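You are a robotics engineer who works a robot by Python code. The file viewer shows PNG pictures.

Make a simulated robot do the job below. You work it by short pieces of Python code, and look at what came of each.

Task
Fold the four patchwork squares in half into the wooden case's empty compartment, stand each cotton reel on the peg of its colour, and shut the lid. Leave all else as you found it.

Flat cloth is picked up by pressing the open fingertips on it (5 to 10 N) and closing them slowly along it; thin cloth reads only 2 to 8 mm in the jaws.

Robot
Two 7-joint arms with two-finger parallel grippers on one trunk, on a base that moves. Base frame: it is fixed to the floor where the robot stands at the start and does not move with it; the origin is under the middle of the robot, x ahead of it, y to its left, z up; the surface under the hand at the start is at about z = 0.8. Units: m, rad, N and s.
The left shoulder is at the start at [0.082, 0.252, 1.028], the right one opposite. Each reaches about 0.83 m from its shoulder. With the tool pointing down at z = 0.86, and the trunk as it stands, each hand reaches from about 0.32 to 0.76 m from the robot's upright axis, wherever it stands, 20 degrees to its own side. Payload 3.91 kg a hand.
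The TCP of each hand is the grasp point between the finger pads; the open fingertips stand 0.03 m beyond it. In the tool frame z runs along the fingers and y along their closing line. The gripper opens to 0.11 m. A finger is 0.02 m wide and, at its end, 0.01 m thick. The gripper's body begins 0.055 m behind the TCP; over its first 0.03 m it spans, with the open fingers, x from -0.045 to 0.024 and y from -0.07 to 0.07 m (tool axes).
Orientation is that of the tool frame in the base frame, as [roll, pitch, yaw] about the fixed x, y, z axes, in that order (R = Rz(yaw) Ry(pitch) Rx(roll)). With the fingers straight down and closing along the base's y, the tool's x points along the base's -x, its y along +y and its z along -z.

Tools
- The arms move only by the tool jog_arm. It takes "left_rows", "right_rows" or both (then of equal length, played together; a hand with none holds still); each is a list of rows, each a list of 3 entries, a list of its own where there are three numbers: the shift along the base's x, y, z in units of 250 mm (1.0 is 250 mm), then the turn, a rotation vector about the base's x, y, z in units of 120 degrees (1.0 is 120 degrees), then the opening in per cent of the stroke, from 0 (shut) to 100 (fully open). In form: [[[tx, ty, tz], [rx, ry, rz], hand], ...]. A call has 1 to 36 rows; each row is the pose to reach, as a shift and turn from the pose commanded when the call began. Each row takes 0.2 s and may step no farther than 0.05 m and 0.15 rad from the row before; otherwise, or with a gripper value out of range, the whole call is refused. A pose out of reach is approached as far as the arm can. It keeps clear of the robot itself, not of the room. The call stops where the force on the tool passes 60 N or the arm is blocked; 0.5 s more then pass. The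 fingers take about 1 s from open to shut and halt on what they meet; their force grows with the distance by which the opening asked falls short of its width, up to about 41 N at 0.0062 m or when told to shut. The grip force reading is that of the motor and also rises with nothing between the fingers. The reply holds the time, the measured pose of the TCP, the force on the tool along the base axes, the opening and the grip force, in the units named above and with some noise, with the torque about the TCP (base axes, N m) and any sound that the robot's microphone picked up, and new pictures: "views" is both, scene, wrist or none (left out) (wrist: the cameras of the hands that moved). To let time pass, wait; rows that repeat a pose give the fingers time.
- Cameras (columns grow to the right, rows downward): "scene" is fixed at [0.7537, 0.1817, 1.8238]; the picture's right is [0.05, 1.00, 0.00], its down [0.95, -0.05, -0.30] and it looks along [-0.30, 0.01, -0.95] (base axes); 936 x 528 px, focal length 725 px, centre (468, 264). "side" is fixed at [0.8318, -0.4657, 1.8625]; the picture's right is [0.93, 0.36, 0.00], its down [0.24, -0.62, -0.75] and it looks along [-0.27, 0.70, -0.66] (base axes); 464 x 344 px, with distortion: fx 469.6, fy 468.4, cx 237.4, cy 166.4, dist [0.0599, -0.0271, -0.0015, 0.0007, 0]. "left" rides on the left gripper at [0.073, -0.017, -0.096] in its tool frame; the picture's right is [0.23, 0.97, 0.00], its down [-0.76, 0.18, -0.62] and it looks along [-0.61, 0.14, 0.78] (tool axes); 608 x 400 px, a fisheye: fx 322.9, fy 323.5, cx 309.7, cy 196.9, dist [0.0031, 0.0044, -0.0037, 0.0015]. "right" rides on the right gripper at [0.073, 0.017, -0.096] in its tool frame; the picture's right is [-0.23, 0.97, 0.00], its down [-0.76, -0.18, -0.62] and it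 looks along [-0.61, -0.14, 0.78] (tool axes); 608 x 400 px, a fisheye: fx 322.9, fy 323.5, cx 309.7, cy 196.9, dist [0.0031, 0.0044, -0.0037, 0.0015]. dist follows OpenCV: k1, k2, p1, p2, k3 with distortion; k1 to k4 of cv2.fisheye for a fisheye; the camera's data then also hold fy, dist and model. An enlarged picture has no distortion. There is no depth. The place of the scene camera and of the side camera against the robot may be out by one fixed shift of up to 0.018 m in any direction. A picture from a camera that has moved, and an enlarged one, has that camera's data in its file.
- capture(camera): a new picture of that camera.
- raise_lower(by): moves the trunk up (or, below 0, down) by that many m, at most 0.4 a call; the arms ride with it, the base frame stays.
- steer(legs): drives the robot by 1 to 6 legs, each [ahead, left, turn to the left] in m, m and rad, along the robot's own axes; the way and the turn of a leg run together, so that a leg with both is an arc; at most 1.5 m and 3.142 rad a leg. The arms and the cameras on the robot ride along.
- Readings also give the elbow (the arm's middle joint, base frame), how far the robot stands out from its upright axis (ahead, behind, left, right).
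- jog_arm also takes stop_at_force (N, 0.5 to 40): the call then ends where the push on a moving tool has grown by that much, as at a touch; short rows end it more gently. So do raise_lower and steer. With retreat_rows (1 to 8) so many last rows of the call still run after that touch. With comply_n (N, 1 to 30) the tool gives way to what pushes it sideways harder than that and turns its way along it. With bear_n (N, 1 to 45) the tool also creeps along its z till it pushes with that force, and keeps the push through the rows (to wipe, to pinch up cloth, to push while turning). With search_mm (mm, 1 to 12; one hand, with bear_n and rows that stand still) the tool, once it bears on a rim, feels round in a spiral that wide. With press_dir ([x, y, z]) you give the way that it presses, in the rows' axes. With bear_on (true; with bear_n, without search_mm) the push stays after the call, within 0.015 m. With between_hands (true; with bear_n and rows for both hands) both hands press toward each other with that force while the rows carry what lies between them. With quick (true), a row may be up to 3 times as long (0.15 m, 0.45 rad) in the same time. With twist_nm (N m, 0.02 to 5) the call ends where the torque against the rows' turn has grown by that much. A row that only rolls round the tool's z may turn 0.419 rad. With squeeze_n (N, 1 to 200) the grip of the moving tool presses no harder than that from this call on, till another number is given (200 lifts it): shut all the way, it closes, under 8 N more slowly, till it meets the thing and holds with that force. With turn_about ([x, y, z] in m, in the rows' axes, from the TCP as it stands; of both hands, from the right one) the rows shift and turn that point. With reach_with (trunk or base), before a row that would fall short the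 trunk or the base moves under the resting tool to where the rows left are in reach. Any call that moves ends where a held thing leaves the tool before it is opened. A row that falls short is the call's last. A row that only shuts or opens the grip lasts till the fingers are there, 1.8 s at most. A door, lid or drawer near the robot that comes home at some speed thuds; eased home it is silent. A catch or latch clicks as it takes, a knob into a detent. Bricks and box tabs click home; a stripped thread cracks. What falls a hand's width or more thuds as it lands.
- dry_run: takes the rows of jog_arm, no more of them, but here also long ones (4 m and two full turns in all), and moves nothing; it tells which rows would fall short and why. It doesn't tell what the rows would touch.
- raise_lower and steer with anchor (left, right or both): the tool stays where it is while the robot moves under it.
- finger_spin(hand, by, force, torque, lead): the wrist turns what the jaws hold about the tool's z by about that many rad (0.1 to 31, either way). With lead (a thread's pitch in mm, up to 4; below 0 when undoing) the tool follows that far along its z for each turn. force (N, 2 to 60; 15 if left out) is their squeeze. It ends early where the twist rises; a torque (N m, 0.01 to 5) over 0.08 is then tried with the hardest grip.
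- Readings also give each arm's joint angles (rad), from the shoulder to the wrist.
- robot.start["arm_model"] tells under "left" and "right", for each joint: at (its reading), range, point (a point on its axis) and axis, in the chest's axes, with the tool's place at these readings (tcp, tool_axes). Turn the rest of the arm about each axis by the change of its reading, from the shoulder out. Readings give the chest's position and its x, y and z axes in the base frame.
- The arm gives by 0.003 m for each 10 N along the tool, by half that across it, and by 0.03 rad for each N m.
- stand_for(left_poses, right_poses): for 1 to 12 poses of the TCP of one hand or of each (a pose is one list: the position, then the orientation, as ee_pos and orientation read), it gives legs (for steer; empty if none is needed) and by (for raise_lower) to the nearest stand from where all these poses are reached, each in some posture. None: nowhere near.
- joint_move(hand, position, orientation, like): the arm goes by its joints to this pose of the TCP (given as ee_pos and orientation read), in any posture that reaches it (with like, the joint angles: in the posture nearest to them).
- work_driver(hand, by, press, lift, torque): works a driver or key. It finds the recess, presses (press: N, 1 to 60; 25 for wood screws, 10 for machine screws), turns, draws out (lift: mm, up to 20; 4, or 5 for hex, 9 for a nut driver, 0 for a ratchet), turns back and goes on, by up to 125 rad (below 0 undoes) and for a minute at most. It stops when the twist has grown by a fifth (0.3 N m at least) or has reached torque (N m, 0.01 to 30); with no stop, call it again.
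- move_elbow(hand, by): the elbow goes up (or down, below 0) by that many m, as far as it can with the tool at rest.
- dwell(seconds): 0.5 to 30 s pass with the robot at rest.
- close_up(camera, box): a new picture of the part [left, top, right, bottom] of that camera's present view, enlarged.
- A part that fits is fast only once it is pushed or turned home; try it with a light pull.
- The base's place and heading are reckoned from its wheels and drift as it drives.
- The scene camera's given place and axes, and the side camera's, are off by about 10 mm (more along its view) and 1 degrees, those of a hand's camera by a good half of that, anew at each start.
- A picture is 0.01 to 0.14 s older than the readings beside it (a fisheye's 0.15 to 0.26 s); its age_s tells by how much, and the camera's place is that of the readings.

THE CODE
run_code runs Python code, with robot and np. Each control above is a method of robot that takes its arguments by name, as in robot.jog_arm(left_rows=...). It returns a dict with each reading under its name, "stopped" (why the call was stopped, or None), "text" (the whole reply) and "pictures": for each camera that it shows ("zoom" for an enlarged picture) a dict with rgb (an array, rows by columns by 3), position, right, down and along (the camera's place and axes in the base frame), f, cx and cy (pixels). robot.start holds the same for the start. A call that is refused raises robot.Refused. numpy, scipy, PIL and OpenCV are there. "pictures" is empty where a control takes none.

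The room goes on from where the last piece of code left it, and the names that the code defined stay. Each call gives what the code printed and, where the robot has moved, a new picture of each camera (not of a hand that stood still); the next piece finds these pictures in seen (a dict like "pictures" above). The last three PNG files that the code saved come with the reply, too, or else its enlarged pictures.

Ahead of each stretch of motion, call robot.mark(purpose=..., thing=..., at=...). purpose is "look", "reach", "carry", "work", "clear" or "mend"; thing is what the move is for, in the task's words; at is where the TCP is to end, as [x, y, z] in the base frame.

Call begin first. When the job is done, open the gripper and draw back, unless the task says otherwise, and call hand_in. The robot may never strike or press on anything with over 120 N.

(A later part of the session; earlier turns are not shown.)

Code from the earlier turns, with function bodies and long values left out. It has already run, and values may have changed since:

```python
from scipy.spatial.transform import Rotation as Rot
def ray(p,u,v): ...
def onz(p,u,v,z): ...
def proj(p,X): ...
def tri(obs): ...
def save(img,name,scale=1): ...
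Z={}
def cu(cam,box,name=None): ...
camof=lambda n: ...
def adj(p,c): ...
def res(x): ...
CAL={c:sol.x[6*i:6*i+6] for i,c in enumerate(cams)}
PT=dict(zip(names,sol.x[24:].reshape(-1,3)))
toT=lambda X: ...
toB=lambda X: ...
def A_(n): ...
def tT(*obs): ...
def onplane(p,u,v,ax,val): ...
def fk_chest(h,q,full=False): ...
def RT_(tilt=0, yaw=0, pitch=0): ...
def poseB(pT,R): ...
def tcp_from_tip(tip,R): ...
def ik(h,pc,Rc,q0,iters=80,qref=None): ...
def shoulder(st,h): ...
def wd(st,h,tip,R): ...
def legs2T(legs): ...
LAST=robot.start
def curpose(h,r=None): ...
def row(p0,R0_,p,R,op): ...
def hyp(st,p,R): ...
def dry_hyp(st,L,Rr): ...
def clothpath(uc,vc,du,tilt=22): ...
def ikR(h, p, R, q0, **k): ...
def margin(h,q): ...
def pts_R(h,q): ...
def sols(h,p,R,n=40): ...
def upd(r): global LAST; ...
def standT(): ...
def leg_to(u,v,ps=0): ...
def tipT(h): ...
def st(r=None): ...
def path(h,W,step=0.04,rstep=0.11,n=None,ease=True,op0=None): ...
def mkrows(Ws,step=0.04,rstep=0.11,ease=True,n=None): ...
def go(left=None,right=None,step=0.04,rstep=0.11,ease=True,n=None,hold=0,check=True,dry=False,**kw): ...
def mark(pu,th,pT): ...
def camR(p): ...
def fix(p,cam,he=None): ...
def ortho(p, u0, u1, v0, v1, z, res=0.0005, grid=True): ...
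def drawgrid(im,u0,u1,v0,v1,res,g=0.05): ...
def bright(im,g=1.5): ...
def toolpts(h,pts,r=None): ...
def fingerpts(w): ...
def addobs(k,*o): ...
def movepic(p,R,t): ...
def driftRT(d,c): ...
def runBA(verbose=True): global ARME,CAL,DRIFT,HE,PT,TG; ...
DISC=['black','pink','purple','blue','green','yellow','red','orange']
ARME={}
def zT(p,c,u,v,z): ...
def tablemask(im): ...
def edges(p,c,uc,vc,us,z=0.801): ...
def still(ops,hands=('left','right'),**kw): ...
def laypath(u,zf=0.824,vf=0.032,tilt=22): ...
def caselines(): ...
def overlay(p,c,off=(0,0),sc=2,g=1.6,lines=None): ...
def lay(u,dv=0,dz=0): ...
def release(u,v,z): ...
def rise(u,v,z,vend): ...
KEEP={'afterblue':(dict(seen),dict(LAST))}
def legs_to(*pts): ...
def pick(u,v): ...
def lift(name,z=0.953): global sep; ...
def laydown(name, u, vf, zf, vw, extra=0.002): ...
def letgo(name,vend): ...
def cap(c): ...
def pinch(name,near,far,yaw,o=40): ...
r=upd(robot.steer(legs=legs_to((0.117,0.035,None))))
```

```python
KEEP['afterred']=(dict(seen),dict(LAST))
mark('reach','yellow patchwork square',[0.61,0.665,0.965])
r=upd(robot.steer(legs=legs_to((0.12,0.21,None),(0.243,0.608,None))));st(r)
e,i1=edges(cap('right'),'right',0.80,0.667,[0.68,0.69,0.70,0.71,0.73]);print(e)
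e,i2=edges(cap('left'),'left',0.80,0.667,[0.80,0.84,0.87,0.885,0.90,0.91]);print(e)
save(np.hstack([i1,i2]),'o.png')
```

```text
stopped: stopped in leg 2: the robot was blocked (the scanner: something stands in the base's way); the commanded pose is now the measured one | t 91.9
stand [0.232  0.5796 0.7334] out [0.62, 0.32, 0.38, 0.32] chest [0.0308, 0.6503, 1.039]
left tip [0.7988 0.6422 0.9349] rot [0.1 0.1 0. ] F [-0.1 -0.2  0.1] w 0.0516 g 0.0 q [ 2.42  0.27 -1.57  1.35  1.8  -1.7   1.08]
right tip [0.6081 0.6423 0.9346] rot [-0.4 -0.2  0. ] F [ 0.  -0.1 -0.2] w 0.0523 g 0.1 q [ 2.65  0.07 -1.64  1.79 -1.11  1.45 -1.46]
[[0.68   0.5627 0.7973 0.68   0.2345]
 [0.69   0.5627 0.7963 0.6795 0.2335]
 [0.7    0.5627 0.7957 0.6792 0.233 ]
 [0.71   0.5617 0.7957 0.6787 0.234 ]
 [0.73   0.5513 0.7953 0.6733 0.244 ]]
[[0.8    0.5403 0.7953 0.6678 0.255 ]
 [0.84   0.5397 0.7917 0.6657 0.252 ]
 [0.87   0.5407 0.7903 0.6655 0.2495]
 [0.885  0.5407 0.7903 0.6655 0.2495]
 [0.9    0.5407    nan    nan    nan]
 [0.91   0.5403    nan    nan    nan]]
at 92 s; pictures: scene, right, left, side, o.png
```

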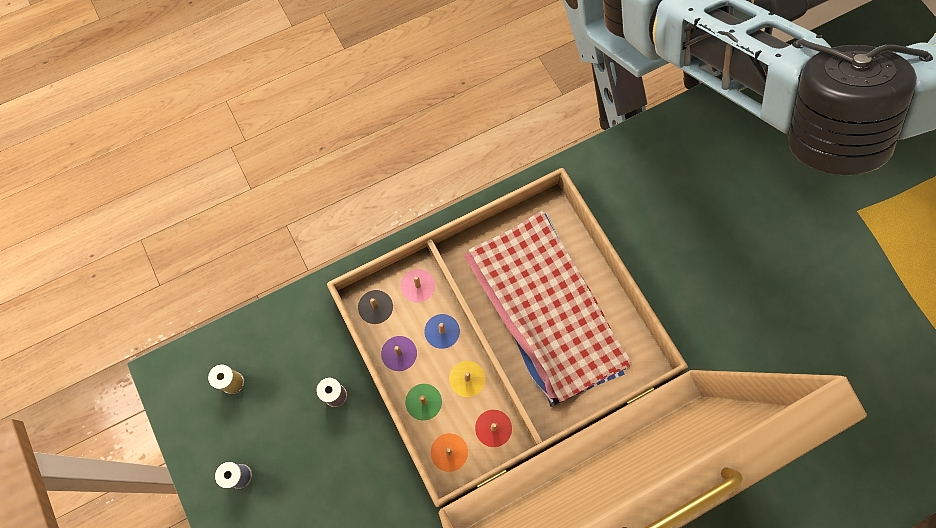

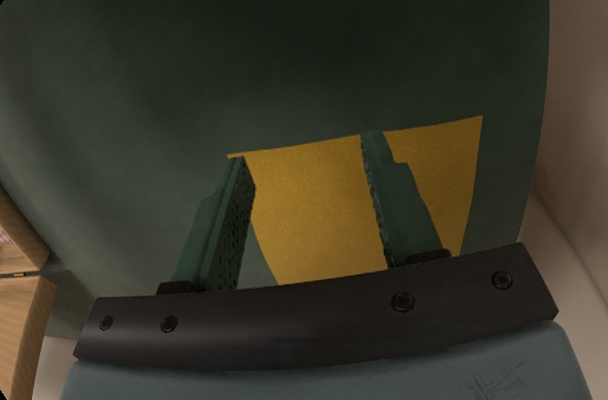

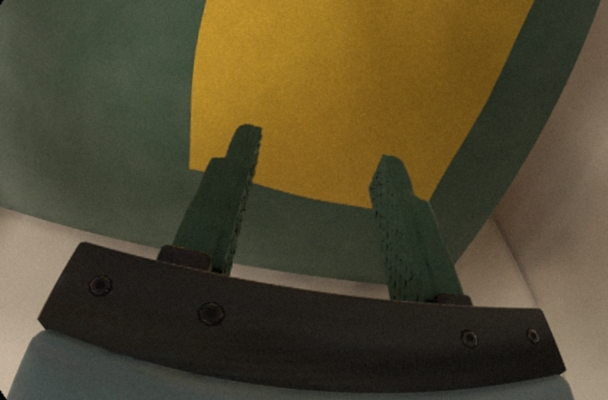

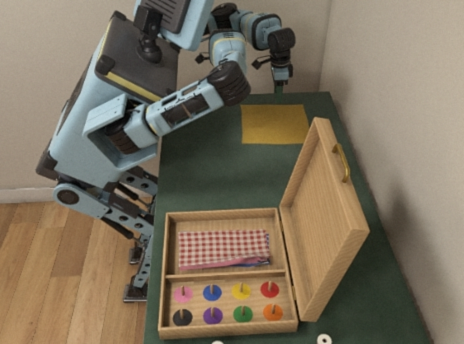

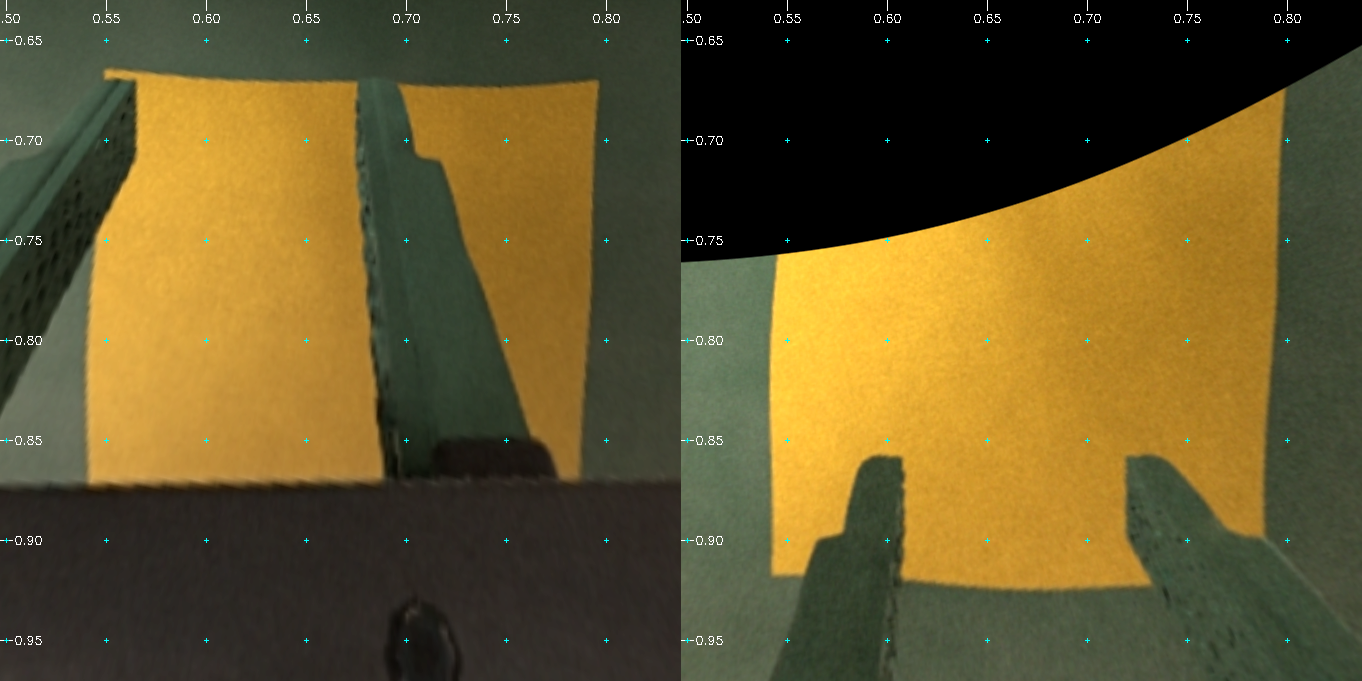

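```python
pinch('yellow patchwork square',(0.703,0.671),(0.893,0.6655),-1.6)
```

```text
stopped: None | t 93.9
stand [0.232  0.5796 0.7334] out [0.71, 0.32, 0.34, 0.31] chest [0.0305, 0.6502, 1.0396]
left tip [0.8928 0.6657 0.8066] rot [ 0.2  0.1 -1.7] F [-0.2 -0.1  0.3] w 0.0446 g 0.0 q [ 2.21  0.13 -1.67  0.88  1.66 -1.53  0.7 ]
right tip [0.7034 0.6711 0.8052] rot [-0.1  0.  -1.5] F [-0.  -0.1  0.5] w 0.0452 g 0.0 q [ 2.39 -0.05 -1.84  1.46 -1.31  1.32 -1.65]
stopped: None | t 98.6
stand [0.232  0.5796 0.7334] out [0.71, 0.32, 0.34, 0.31] chest [0.0299, 0.6502, 1.0396]
left tip [0.8931 0.6663 0.8009] rot [ 0.  -0.2 -1.5] F [0.9 1.6 7.1] w 0.0017 g 41.4 q [ 2.19  0.13 -1.66  0.88  1.64 -1.52  0.71]
right tip [0.7029 0.6717 0.8009] rot [-0.  -0.4 -1.5] F [0.8 0.5 6.4] w 0.0017 g 41.5 q [ 2.38 -0.05 -1.85  1.47 -1.33  1.31 -1.64]
at 99 s; pictures: scene, right, left, side, a.png, b.png
```

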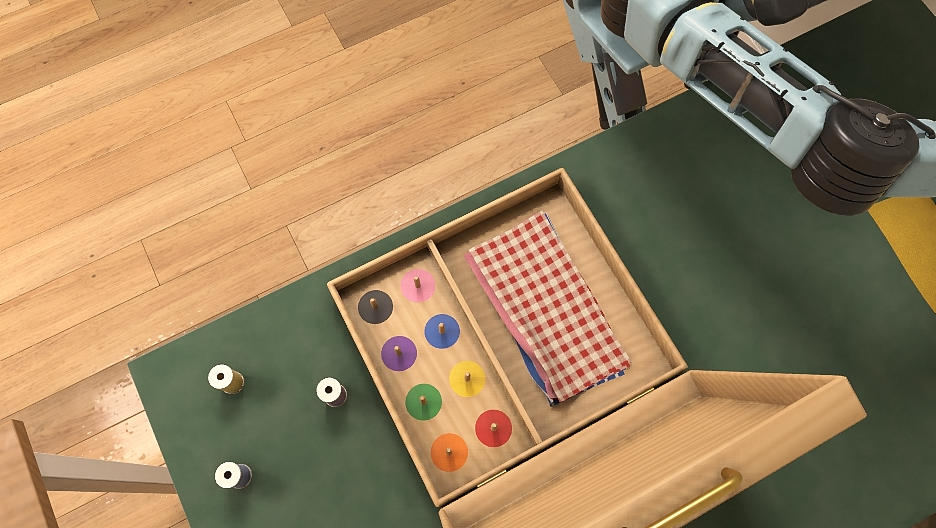

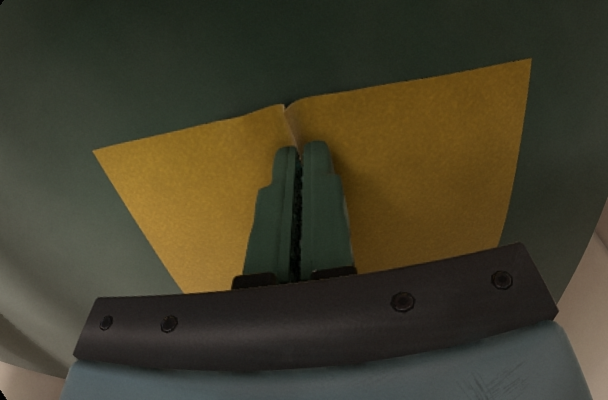

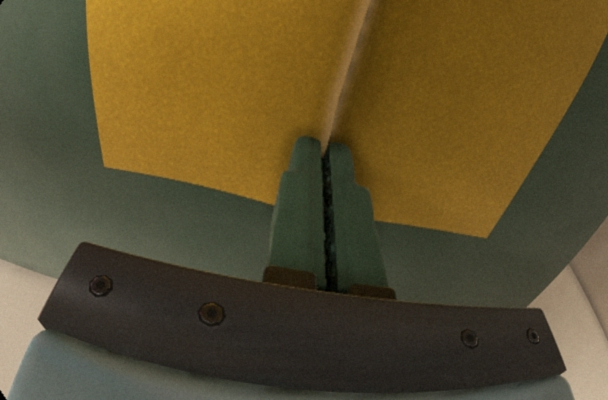

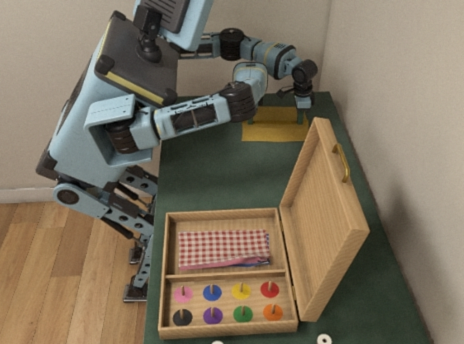

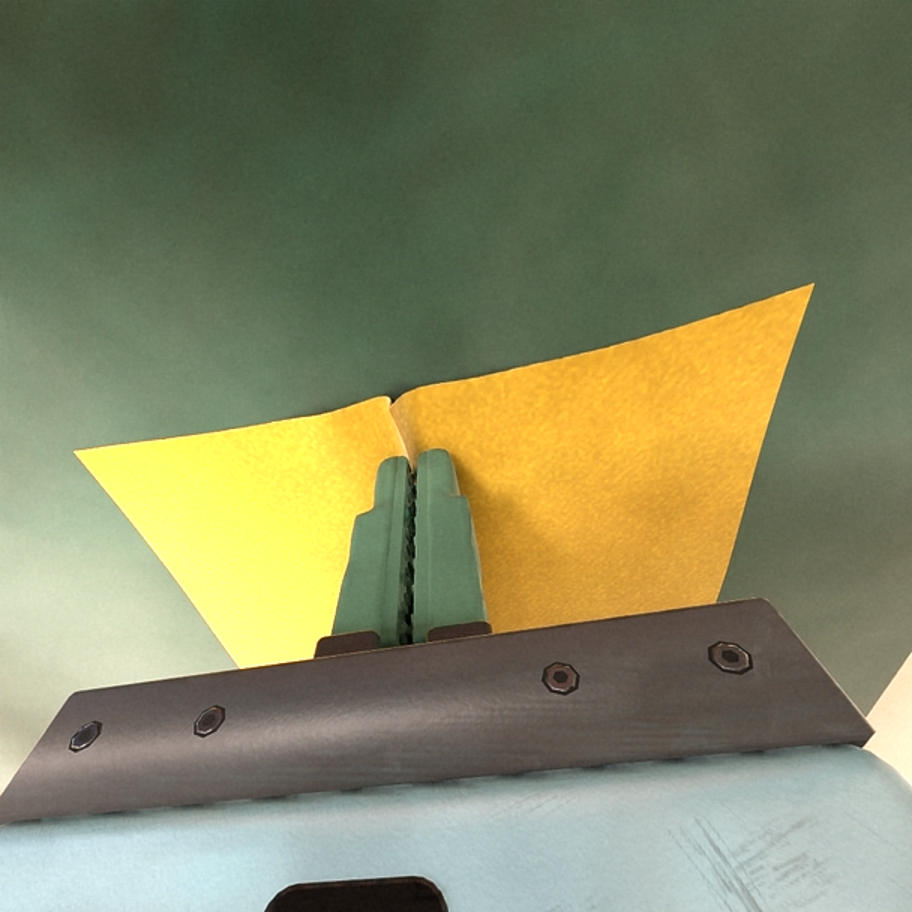

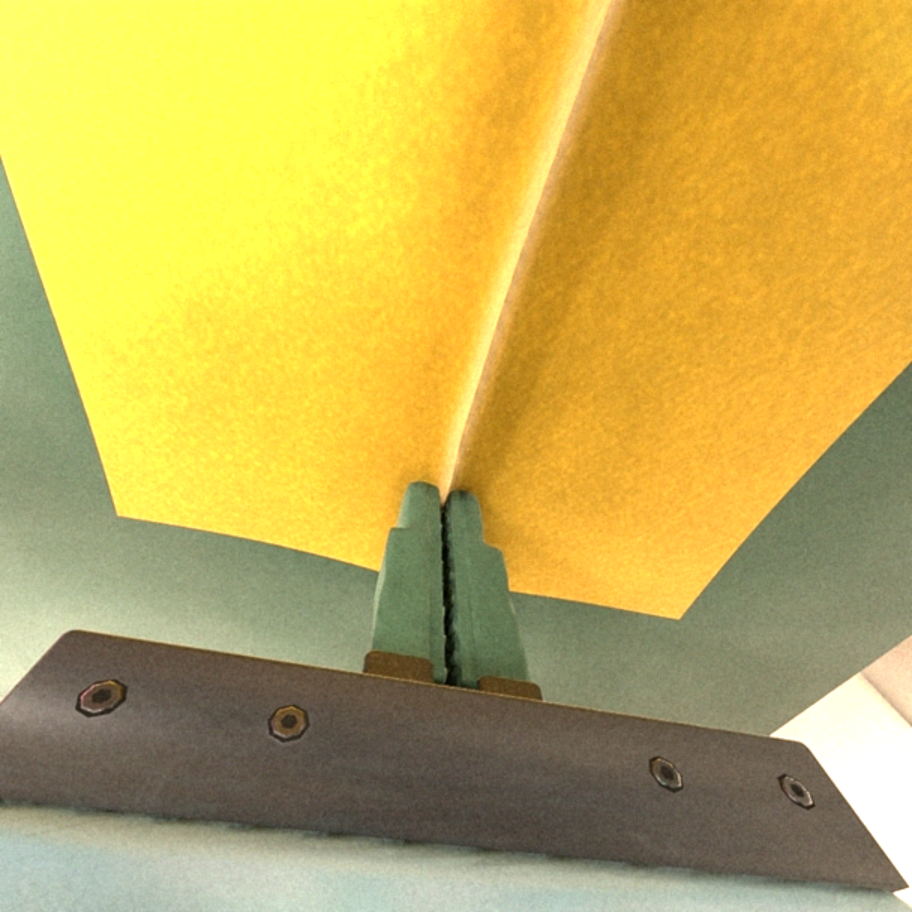

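```python
lift('yellow patchwork square',0.957)
p=cu('side',[170,220,290,285],'side10');save(bright(p['rgb'],1.2),'b.png',2)
p=cu('scene',[450,200,650,420],'scene10');save(bright(p['rgb'],1.1),'c.png')
```

```text
stopped: None | t 101.3
stand [0.232  0.5796 0.7334] out [0.61, 0.32, 0.38, 0.32] chest [0.0308, 0.6507, 1.0385]
left tip [0.7913 0.7216 0.9541] rot [21.8  0.3  0.5] F [ 0.1 -0.3  0.2] w 0.0017 g 41.0 q [ 2.6   0.26 -1.83  1.37  1.82 -1.86  1.02]
right tip [0.6006 0.7185 0.9534] rot [22.1  0.8  0.6] F [ 0.1  0.  -0.1] w 0.0017 g 40.8 q [ 2.55  0.1  -1.54  1.82 -1.23  1.16 -1.4 ]
at 102 s; pictures: scene, right, left, side, a.png, b.png, c.png
```

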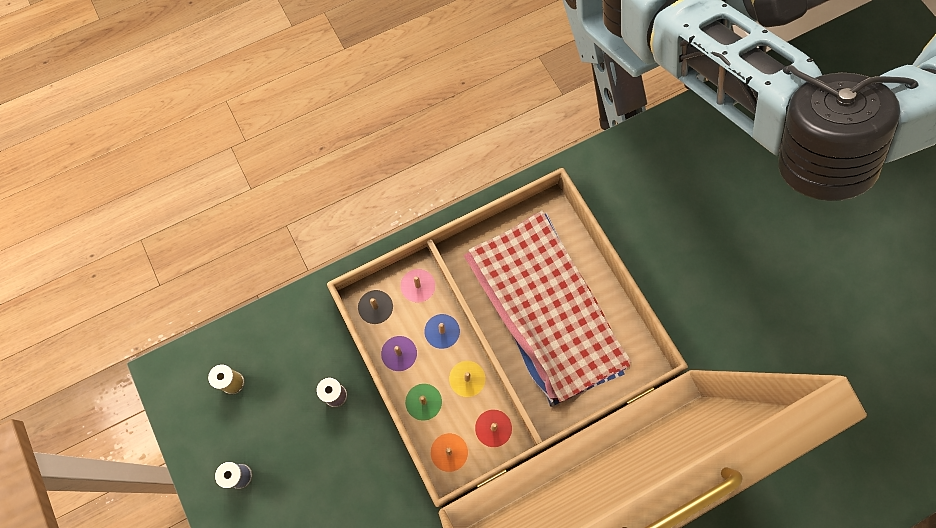

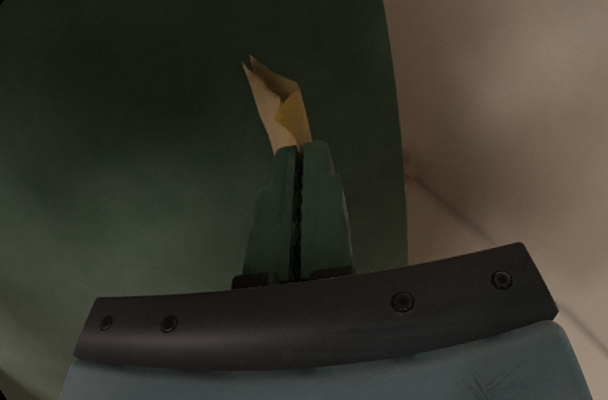

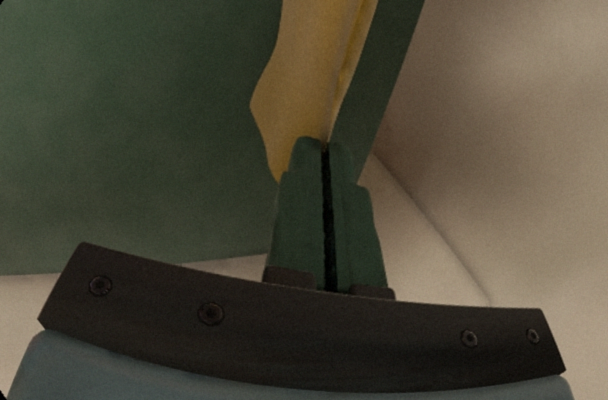

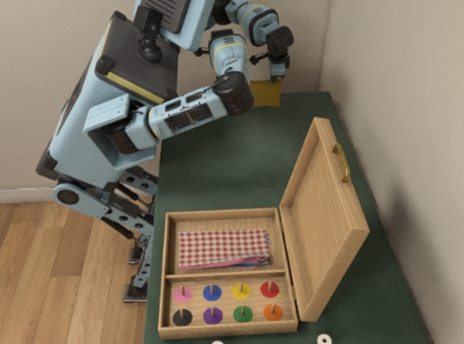

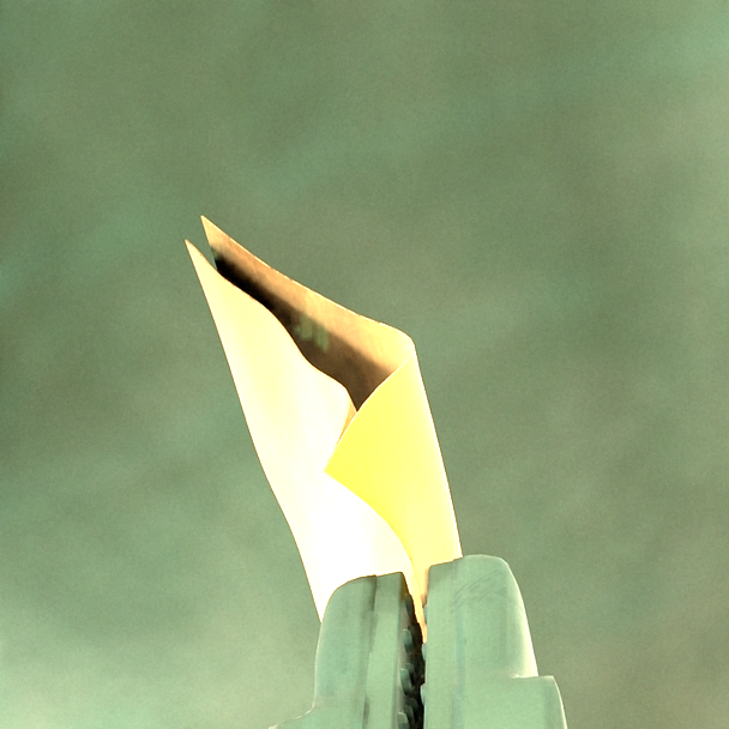

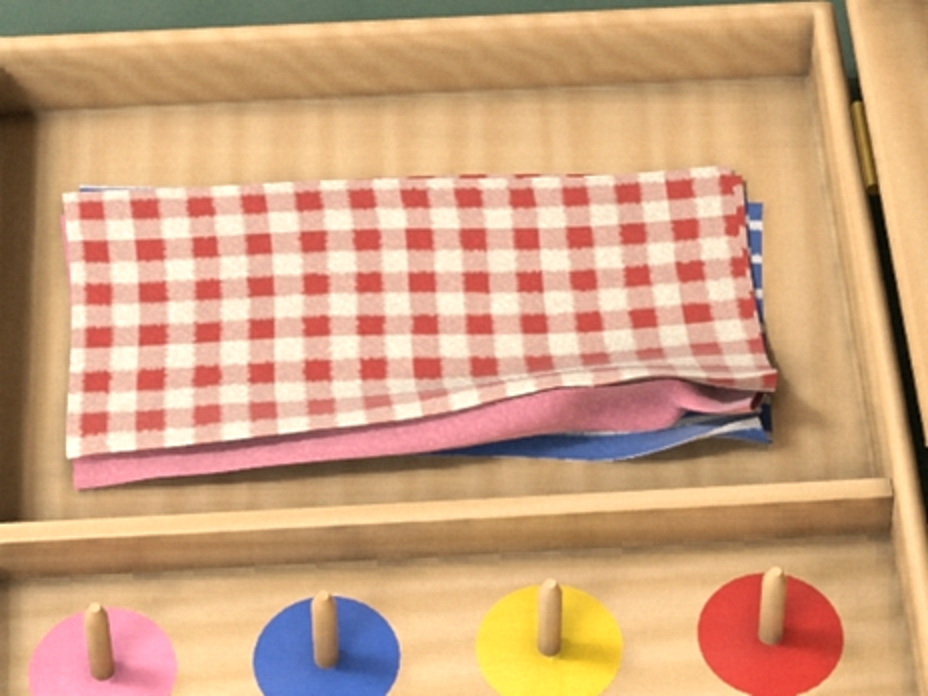

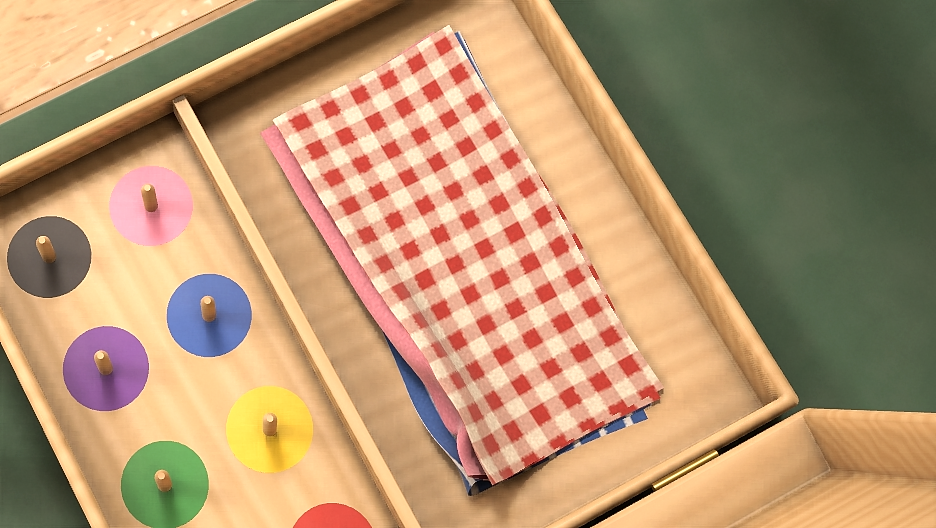

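```python
print(tT(('side10',777/2,390/2),('scene10',494,484)),tT(('side10',66/2,458/2),('scene10',273,120)),tT(('side10',63/2,193/2),('scene10',449,26)),tT(('side10',660/2,377/2),('scene10',459,410)),tT(('side10',75/2,489/2),('scene10',262,132)))
mark('carry','yellow patchwork square',[0.488,0.18,0.982])
r=upd(robot.steer(legs=legs_to((0.122,0.24,None),(0.118,0.045,None))));st(r)
save(overlay(cap('right'),'right',(-0.001,0.003)),'a.png');save(overlay(cap('left'),'left',(-0.001,0.003)),'b.png')
```

```text
(array([0.7095, 0.0217, 0.8243]), array([0.0006, 0.0006])) (array([0.4603, 0.0142, 0.8126]), array([0.0002, 0.0002])) (array([0.455 , 0.1381, 0.8093]), array([0.0004, 0.0004])) (array([0.6669, 0.0227, 0.8339]), array([0.0017, 0.0017])) (array([0.4628, 0.0056, 0.8067]), array([0.0004, 0.0004]))
stopped: None | t 107.3
stand [0.1174 0.0538 0.7334] out [0.61, 0.32, 0.38, 0.32] chest [0.1426, 0.1294, 1.0388]
left tip [0.6762 0.2003 0.9541] rot [21.8  0.2  0.6] F [-0.3 -0.2  0.3] w 0.0017 g 41.1 q [ 2.6   0.26 -1.82  1.37  1.82 -1.86  1.02]
right tip [0.4859 0.198  0.9532] rot [22.   0.8  0.6] F [0.3 0.1 0.2] w 0.0017 g 41.3 q [ 2.55  0.1  -1.54  1.82 -1.23  1.16 -1.4 ]
at 108 s; pictures: scene, right, left, side, a.png, b.png
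```

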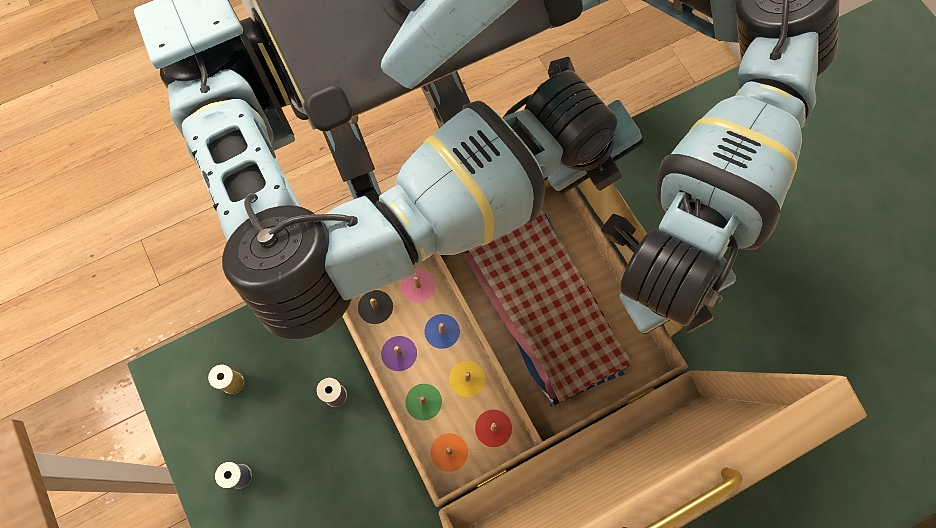

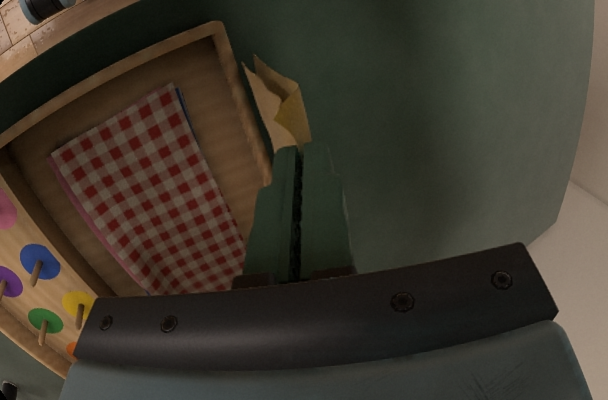

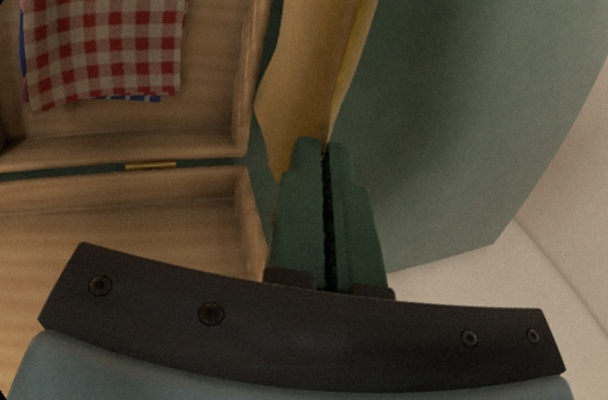

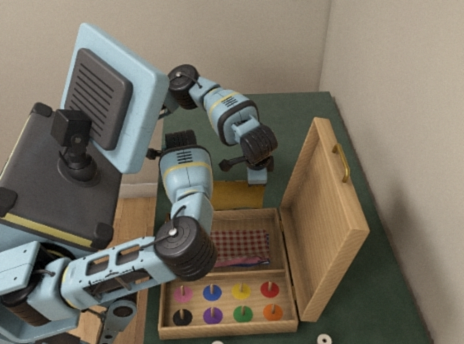

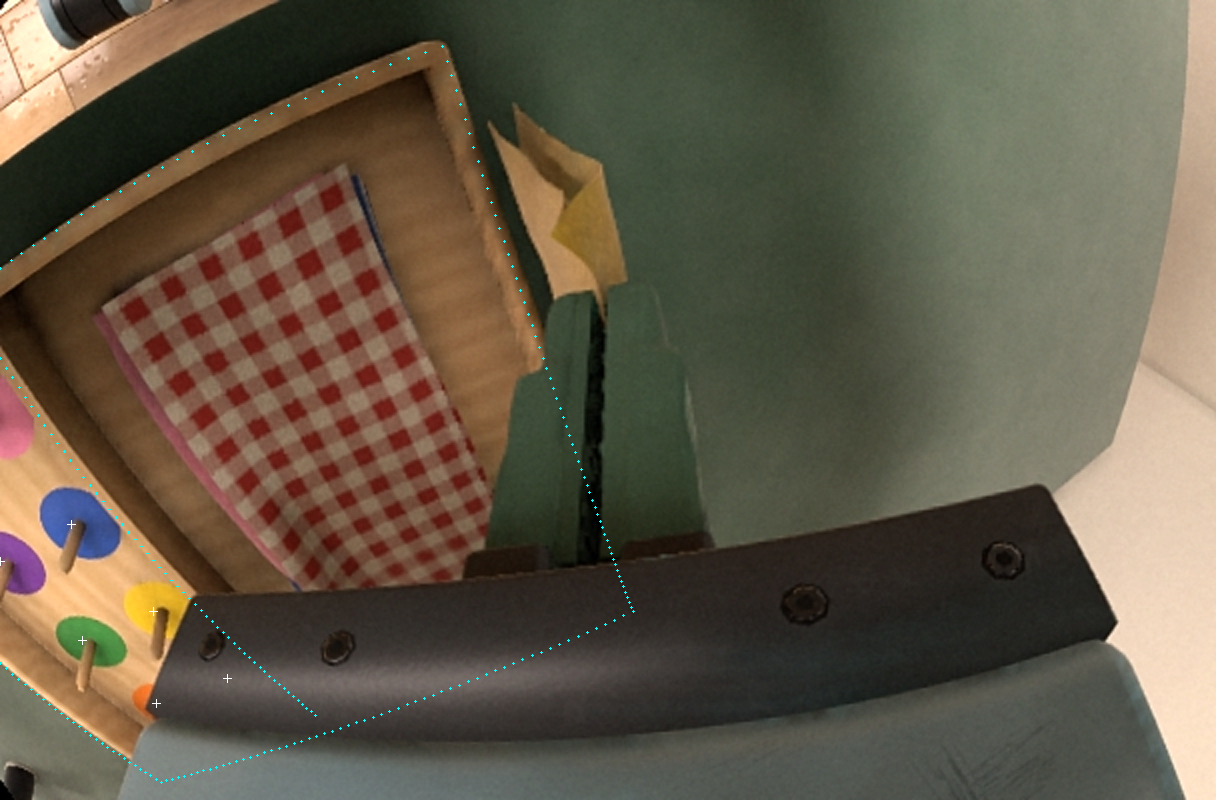

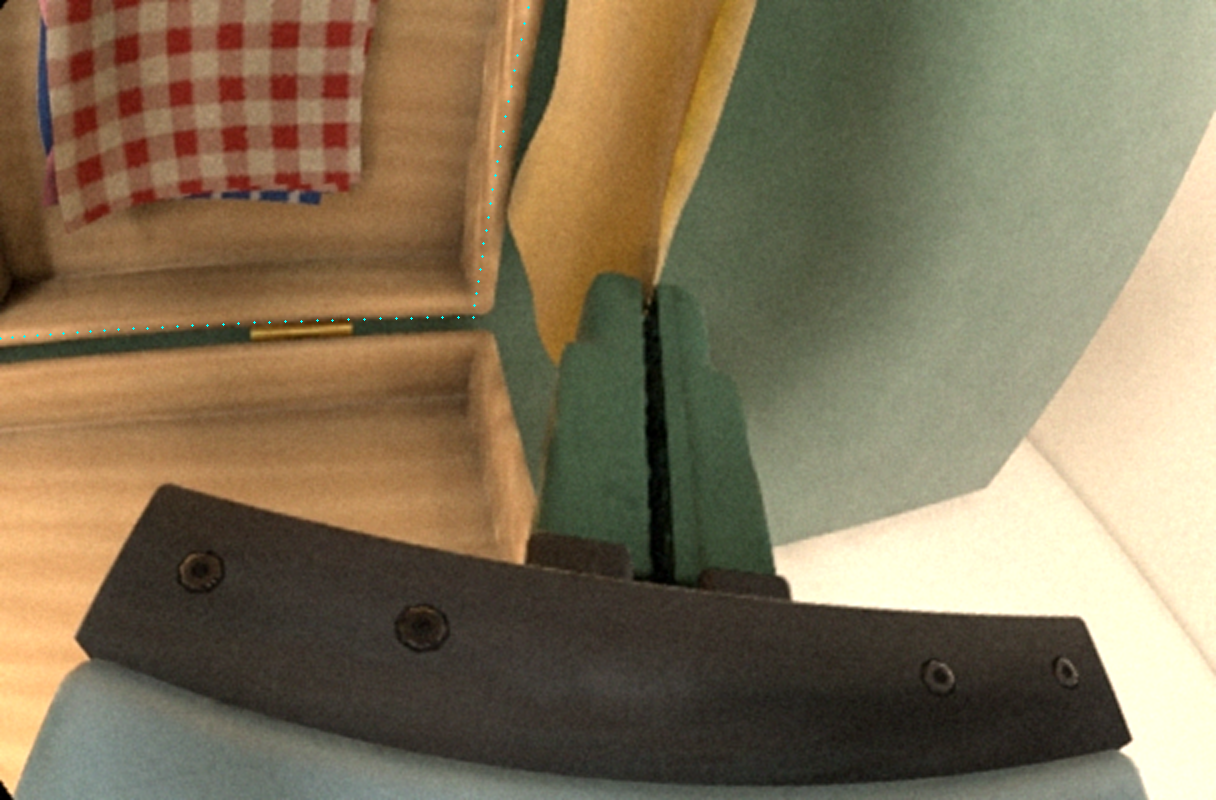

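```python
laydown('yellow patchwork square',0.4875,0.055,0.833,0.195,extra=0.0005)
```

```text
stopped: None | t 111.0
stand [0.1174 0.0535 0.7334] out [0.61, 0.32, 0.32, 0.46] chest [0.1429, 0.1289, 1.0391]
left tip [0.6784 0.0544 0.8342] rot [22.  -0.  -0.1] F [-0.8 -0.2  0. ] w 0.0017 g 41.4 q [ 2.36 -0.16 -1.86  1.02  1.73 -1.74  1.11]
right tip [0.4875 0.0546 0.8323] rot [22.3 -0.1  0.2] F [0.3 0.1 0.4] w 0.0017 g 40.7 q [ 2.38  0.53 -1.75  2.26 -1.54  1.01 -1.41]
at 111 s; pictures: scene, right, left, side, b.png, a.png, c.png
```

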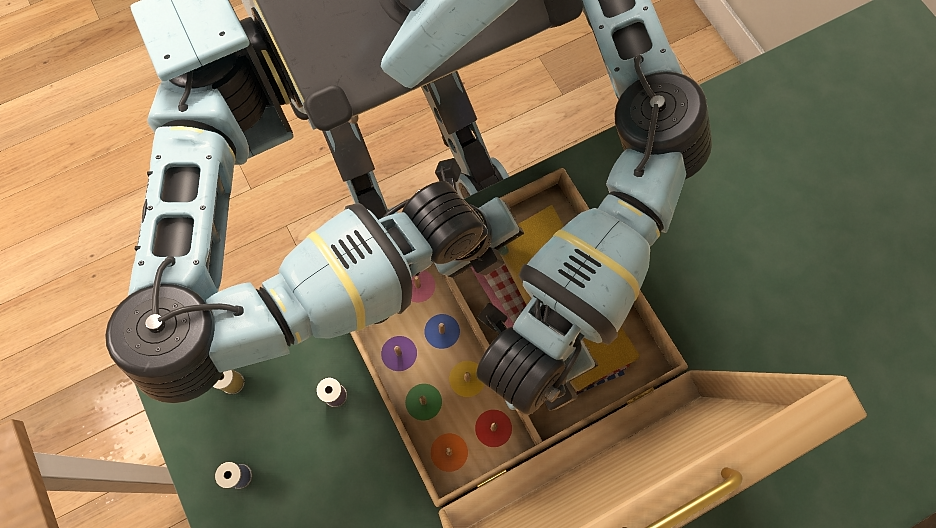

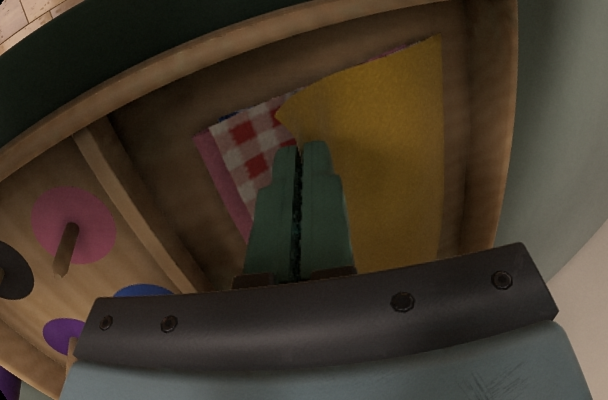

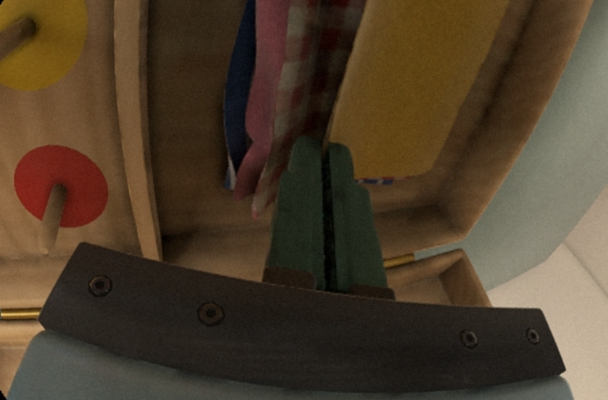

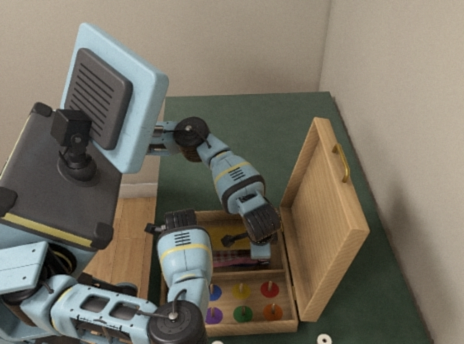

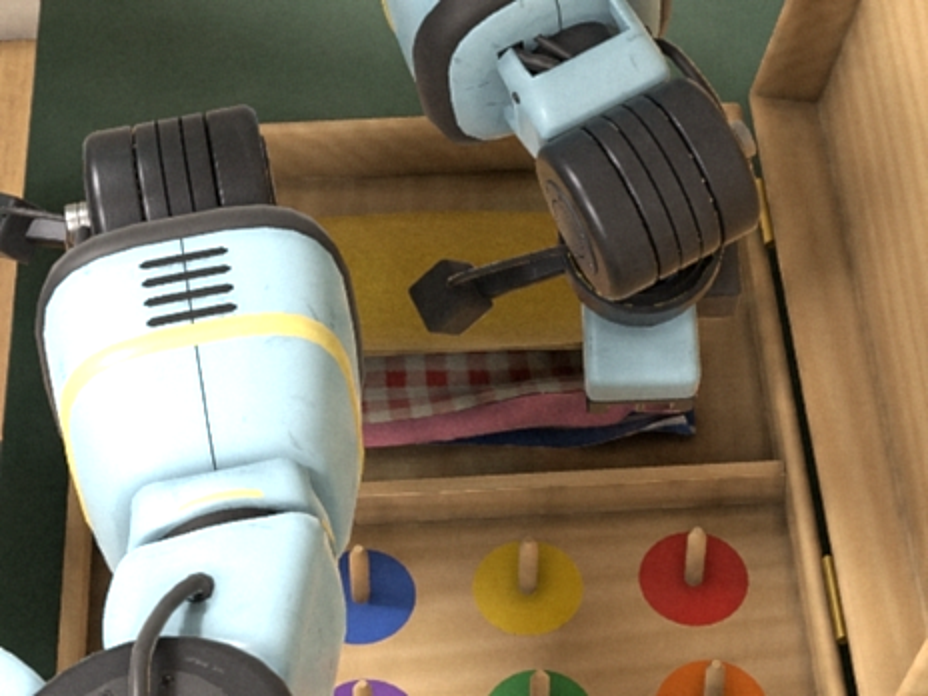

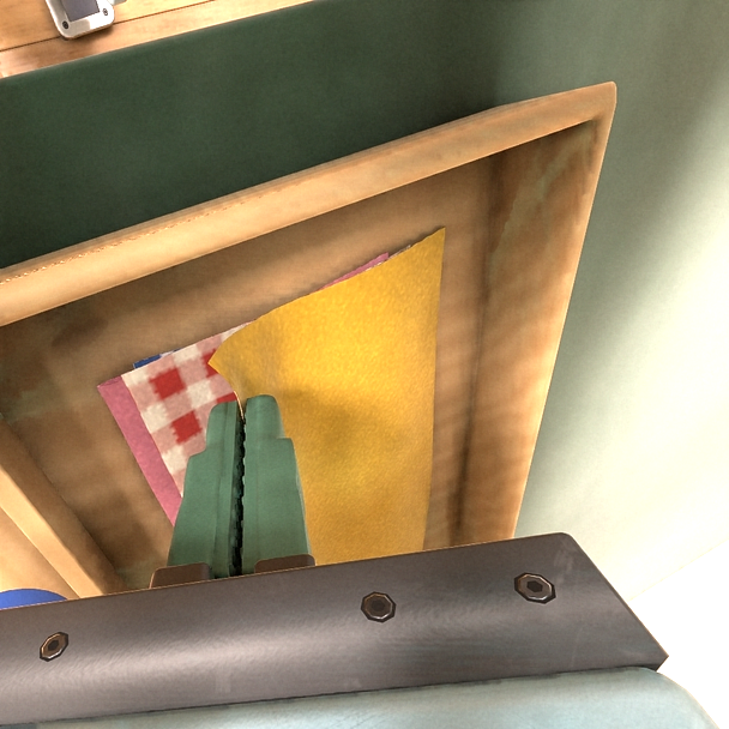

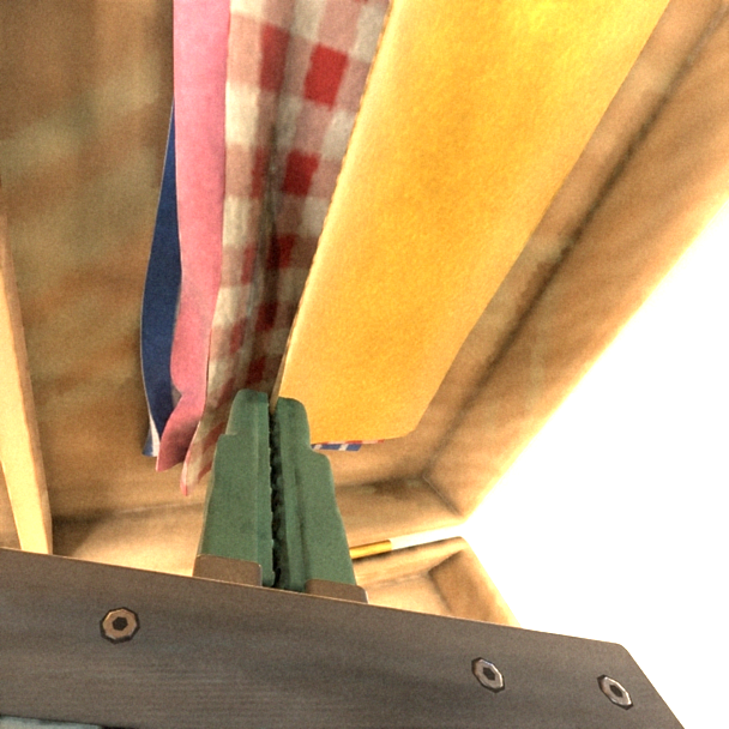

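```python
def W0(n):  # start pictures with all corrections
    c=camof(n)
    if c in CAL and c in('scene','side'):return A_(n)
    p=fix(Z[n],c);e=ARME[(0,c)];tcp=np.array(robot.start[c+'_ee_pos']);R=Rot.from_rotvec(e[3:]).as_matrix();return movepic(p,R,tcp-R@tcp+e[:3])
REEL={k:toT(onz(W0('right1'),u,v,0.8543)) for k,(u,v) in dict(yellow=(88,174),purple=(298,165),blue=(159,314),red=(462,379),black=(281,406),pink=(310,463),green=(405,460),orange=(331,510)).items()}
for k in REEL:print(k,REEL[k])
X,e=tri([(A_('scene0'),22,420),(W0('right0'),134,159)]);print('next table corner',toT(X),e)
print('reel dia',np.linalg.norm(onz(A_('scene4'),208,316,0.8543)-onz(A_('scene4'),258,316,0.8543)),'hole',np.linalg.norm(onz(A_('scene4'),225,316,0.8543)-onz(A_('scene4'),241,316,0.8543)),'peg',np.linalg.norm(onz(A_('scene4'),479.5,446,0.847)-onz(A_('scene4'),493.5,446,0.847)))
PEG={k:toT(PT[k]) for k in DISC}
p=cu('scene',[290,350,380,430],'t1');save(p['rgb'],'a.png')
```

```text
yellow [ 0.4799 -0.3578  0.8543]
purple [ 0.5594 -0.2415  0.8543]
blue [ 0.5985 -0.3949  0.8543]
red [ 0.8008 -0.2378  0.8543]
black [ 0.7361 -0.3746  0.8543]
pink [ 0.8115 -0.3936  0.8543]
green [ 0.8602 -0.3224  0.8543]
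orange [ 0.8805 -0.4137  0.8543]
next table corner [ 0.3861 -0.638   0.7831] [0.0008962282920194617, 0.0008962282920194453]
reel dia 0.030523041084502836 hole 0.00976737314527264 peg 0.008395486151663098
at 111 s; pictures: a.png
```

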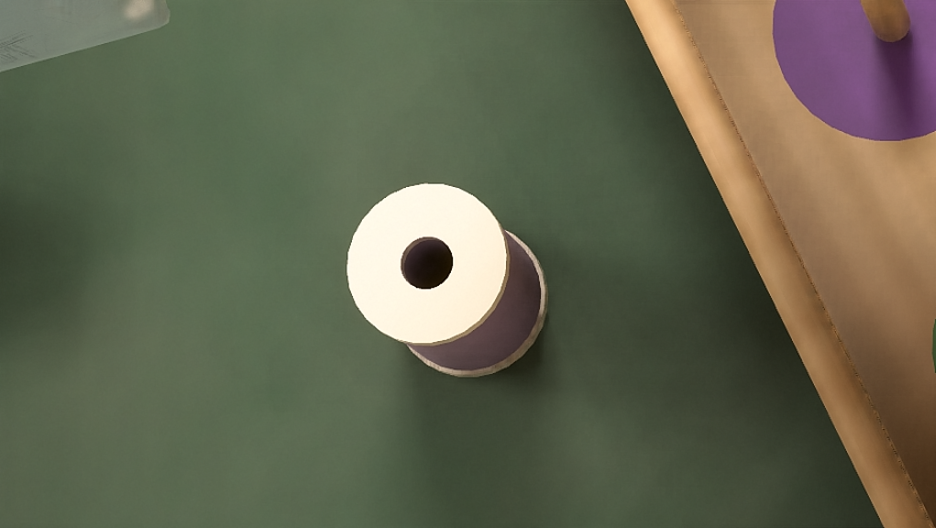

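```python
def box_pts(x0,x1,y0,y1,z0,z1,d=0.006):
    g=[np.linspace(a,b,max(2,int(abs(b-a)/d)+1)) for a,b in((x0,x1),(y0,y1),(z0,z1))]
    return np.stack(np.meshgrid(*g,indexing='ij'),-1).reshape(-1,3)
def grip_pts(w):
    P=[box_pts(-0.045,0.024,-0.07,0.07,-0.085,-0.055),box_pts(-0.05,0.03,-0.07,0.07,-0.125,-0.085),box_pts(0.05,0.10,-0.01,0.045,-0.125,-0.075),box_pts(-0.06,0.06,-0.06,0.06,-0.25,-0.125,0.012)]
    for s in(-1,1):P+=[box_pts(-0.01,0.01,s*w/2,s*(w/2+0.01),0.01,0.03),box_pts(-0.011,0.011,s*w/2,s*(w/2+0.018),-0.055,0.01)]
    return np.vstack(P)
HINGE=np.array([0.7535,0,0.8455]);LIDA=np.radians(102.8)
def dbox(X,lo,hi):
    d=np.maximum(np.maximum(np.array(lo)-X,X-np.array(hi)),0);return np.linalg.norm(d,axis=1)
def lid_dist(X,a=LIDA):
    d=X-HINGE;r=np.array([-np.cos(a),0,np.sin(a)]);n=np.array([np.sin(a),0,np.cos(a)])
    return dbox(np.stack([d@r,d[:,1],d@n],1),[0,-0.184,0],[0.335,0.19,0.04]).min()
def Rg(yaw,pitch):return RT_(0,yaw,pitch)
for yaw in(20,35,50,65,80):
    print(yaw,[round(lid_dist(grip_pts(0.05)@Rg(yaw,p).T+np.array([0.801,-0.238,0.832])-0.03*Rg(yaw,p)[:,2]),3) for p in(15,20,25,30,35,40)])
def Rleft(tilt=35,yaw=-90):return RT_(0,yaw,tilt)
def test(stv,G):
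    out=[]
    for k,(y1,p,y2) in G.items():
        a=np.r_[REEL[k][:2],0.832];b=np.r_[PEG[k][:2],0.85]
        Rr=[([0.49,0.0,0.94],Rg(10,10)),(a+[0,0,0.1],Rg(y1,p)),(a,Rg(y1,p)),(a+[0,0,0.07],Rg(y1,p)),(b+[0,0,0.07],Rg(y2,p)),(b,Rg(y2,p))]
        L=[([0.58,0.2,0.95],RT_(0,-30))]*6
        t=dry_hyp(stv,L,Rr)['text'];out.append(k+': '+('ok' if 'would fall' not in t else t[:130]))
    print(stv);print('\n'.join(out))
G={k:(15,20,15) for k in REEL};G['red']=(55,30,30)
test((0.10,-0.08,15),G)
```

```text
20 [np.float64(0.0), np.float64(0.0), np.float64(0.0), np.float64(0.0), np.float64(0.004), np.float64(0.011)]
35 [np.float64(0.0), np.float64(0.0), np.float64(0.004), np.float64(0.011), np.float64(0.019), np.float64(0.021)]
50 [np.float64(0.001), np.float64(0.009), np.float64(0.018), np.float64(0.025), np.float64(0.025), np.float64(0.026)]
65 [np.float64(0.015), np.float64(0.023), np.float64(0.031), np.float64(0.032), np.float64(0.032), np.float64(0.032)]
80 [np.float64(0.027), np.float64(0.035), np.float64(0.039), np.float64(0.04), np.float64(0.04), np.float64(0.041)]
(0.1, -0.08, 15)
yellow: right hand would fall short: row 2, 3, 4, 5 (row 2: joint 4 at its end (1 is at the shoulder); short by 0.196 m and 0.122 rad; ano
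purple: right hand would fall short: row 3, 4 (row 3: joint 4 at its end (1 is at the shoulder); short by 0.058 m and 0.0 rad; another pos
blue: ok
red: right hand would fall short: row 2, 3, 4, 5 (row 2: joint 7 at its end (1 is at the shoulder); short by 0.055 m and 0.122 rad; ano
black: right hand would fall short: row 5, 6 (row 5: joint 4 at its end (1 is at the shoulder); short by 0.084 m and 0.0 rad; the last po
pink: ok
green: ok
orange: right hand would fall short: row 2, 3, 4 (row 2: joint 7 at its end (1 is at the shoulder); short by 0.019 m and 0.017 rad; anothe
at 111 s; pictures: scene, side
```

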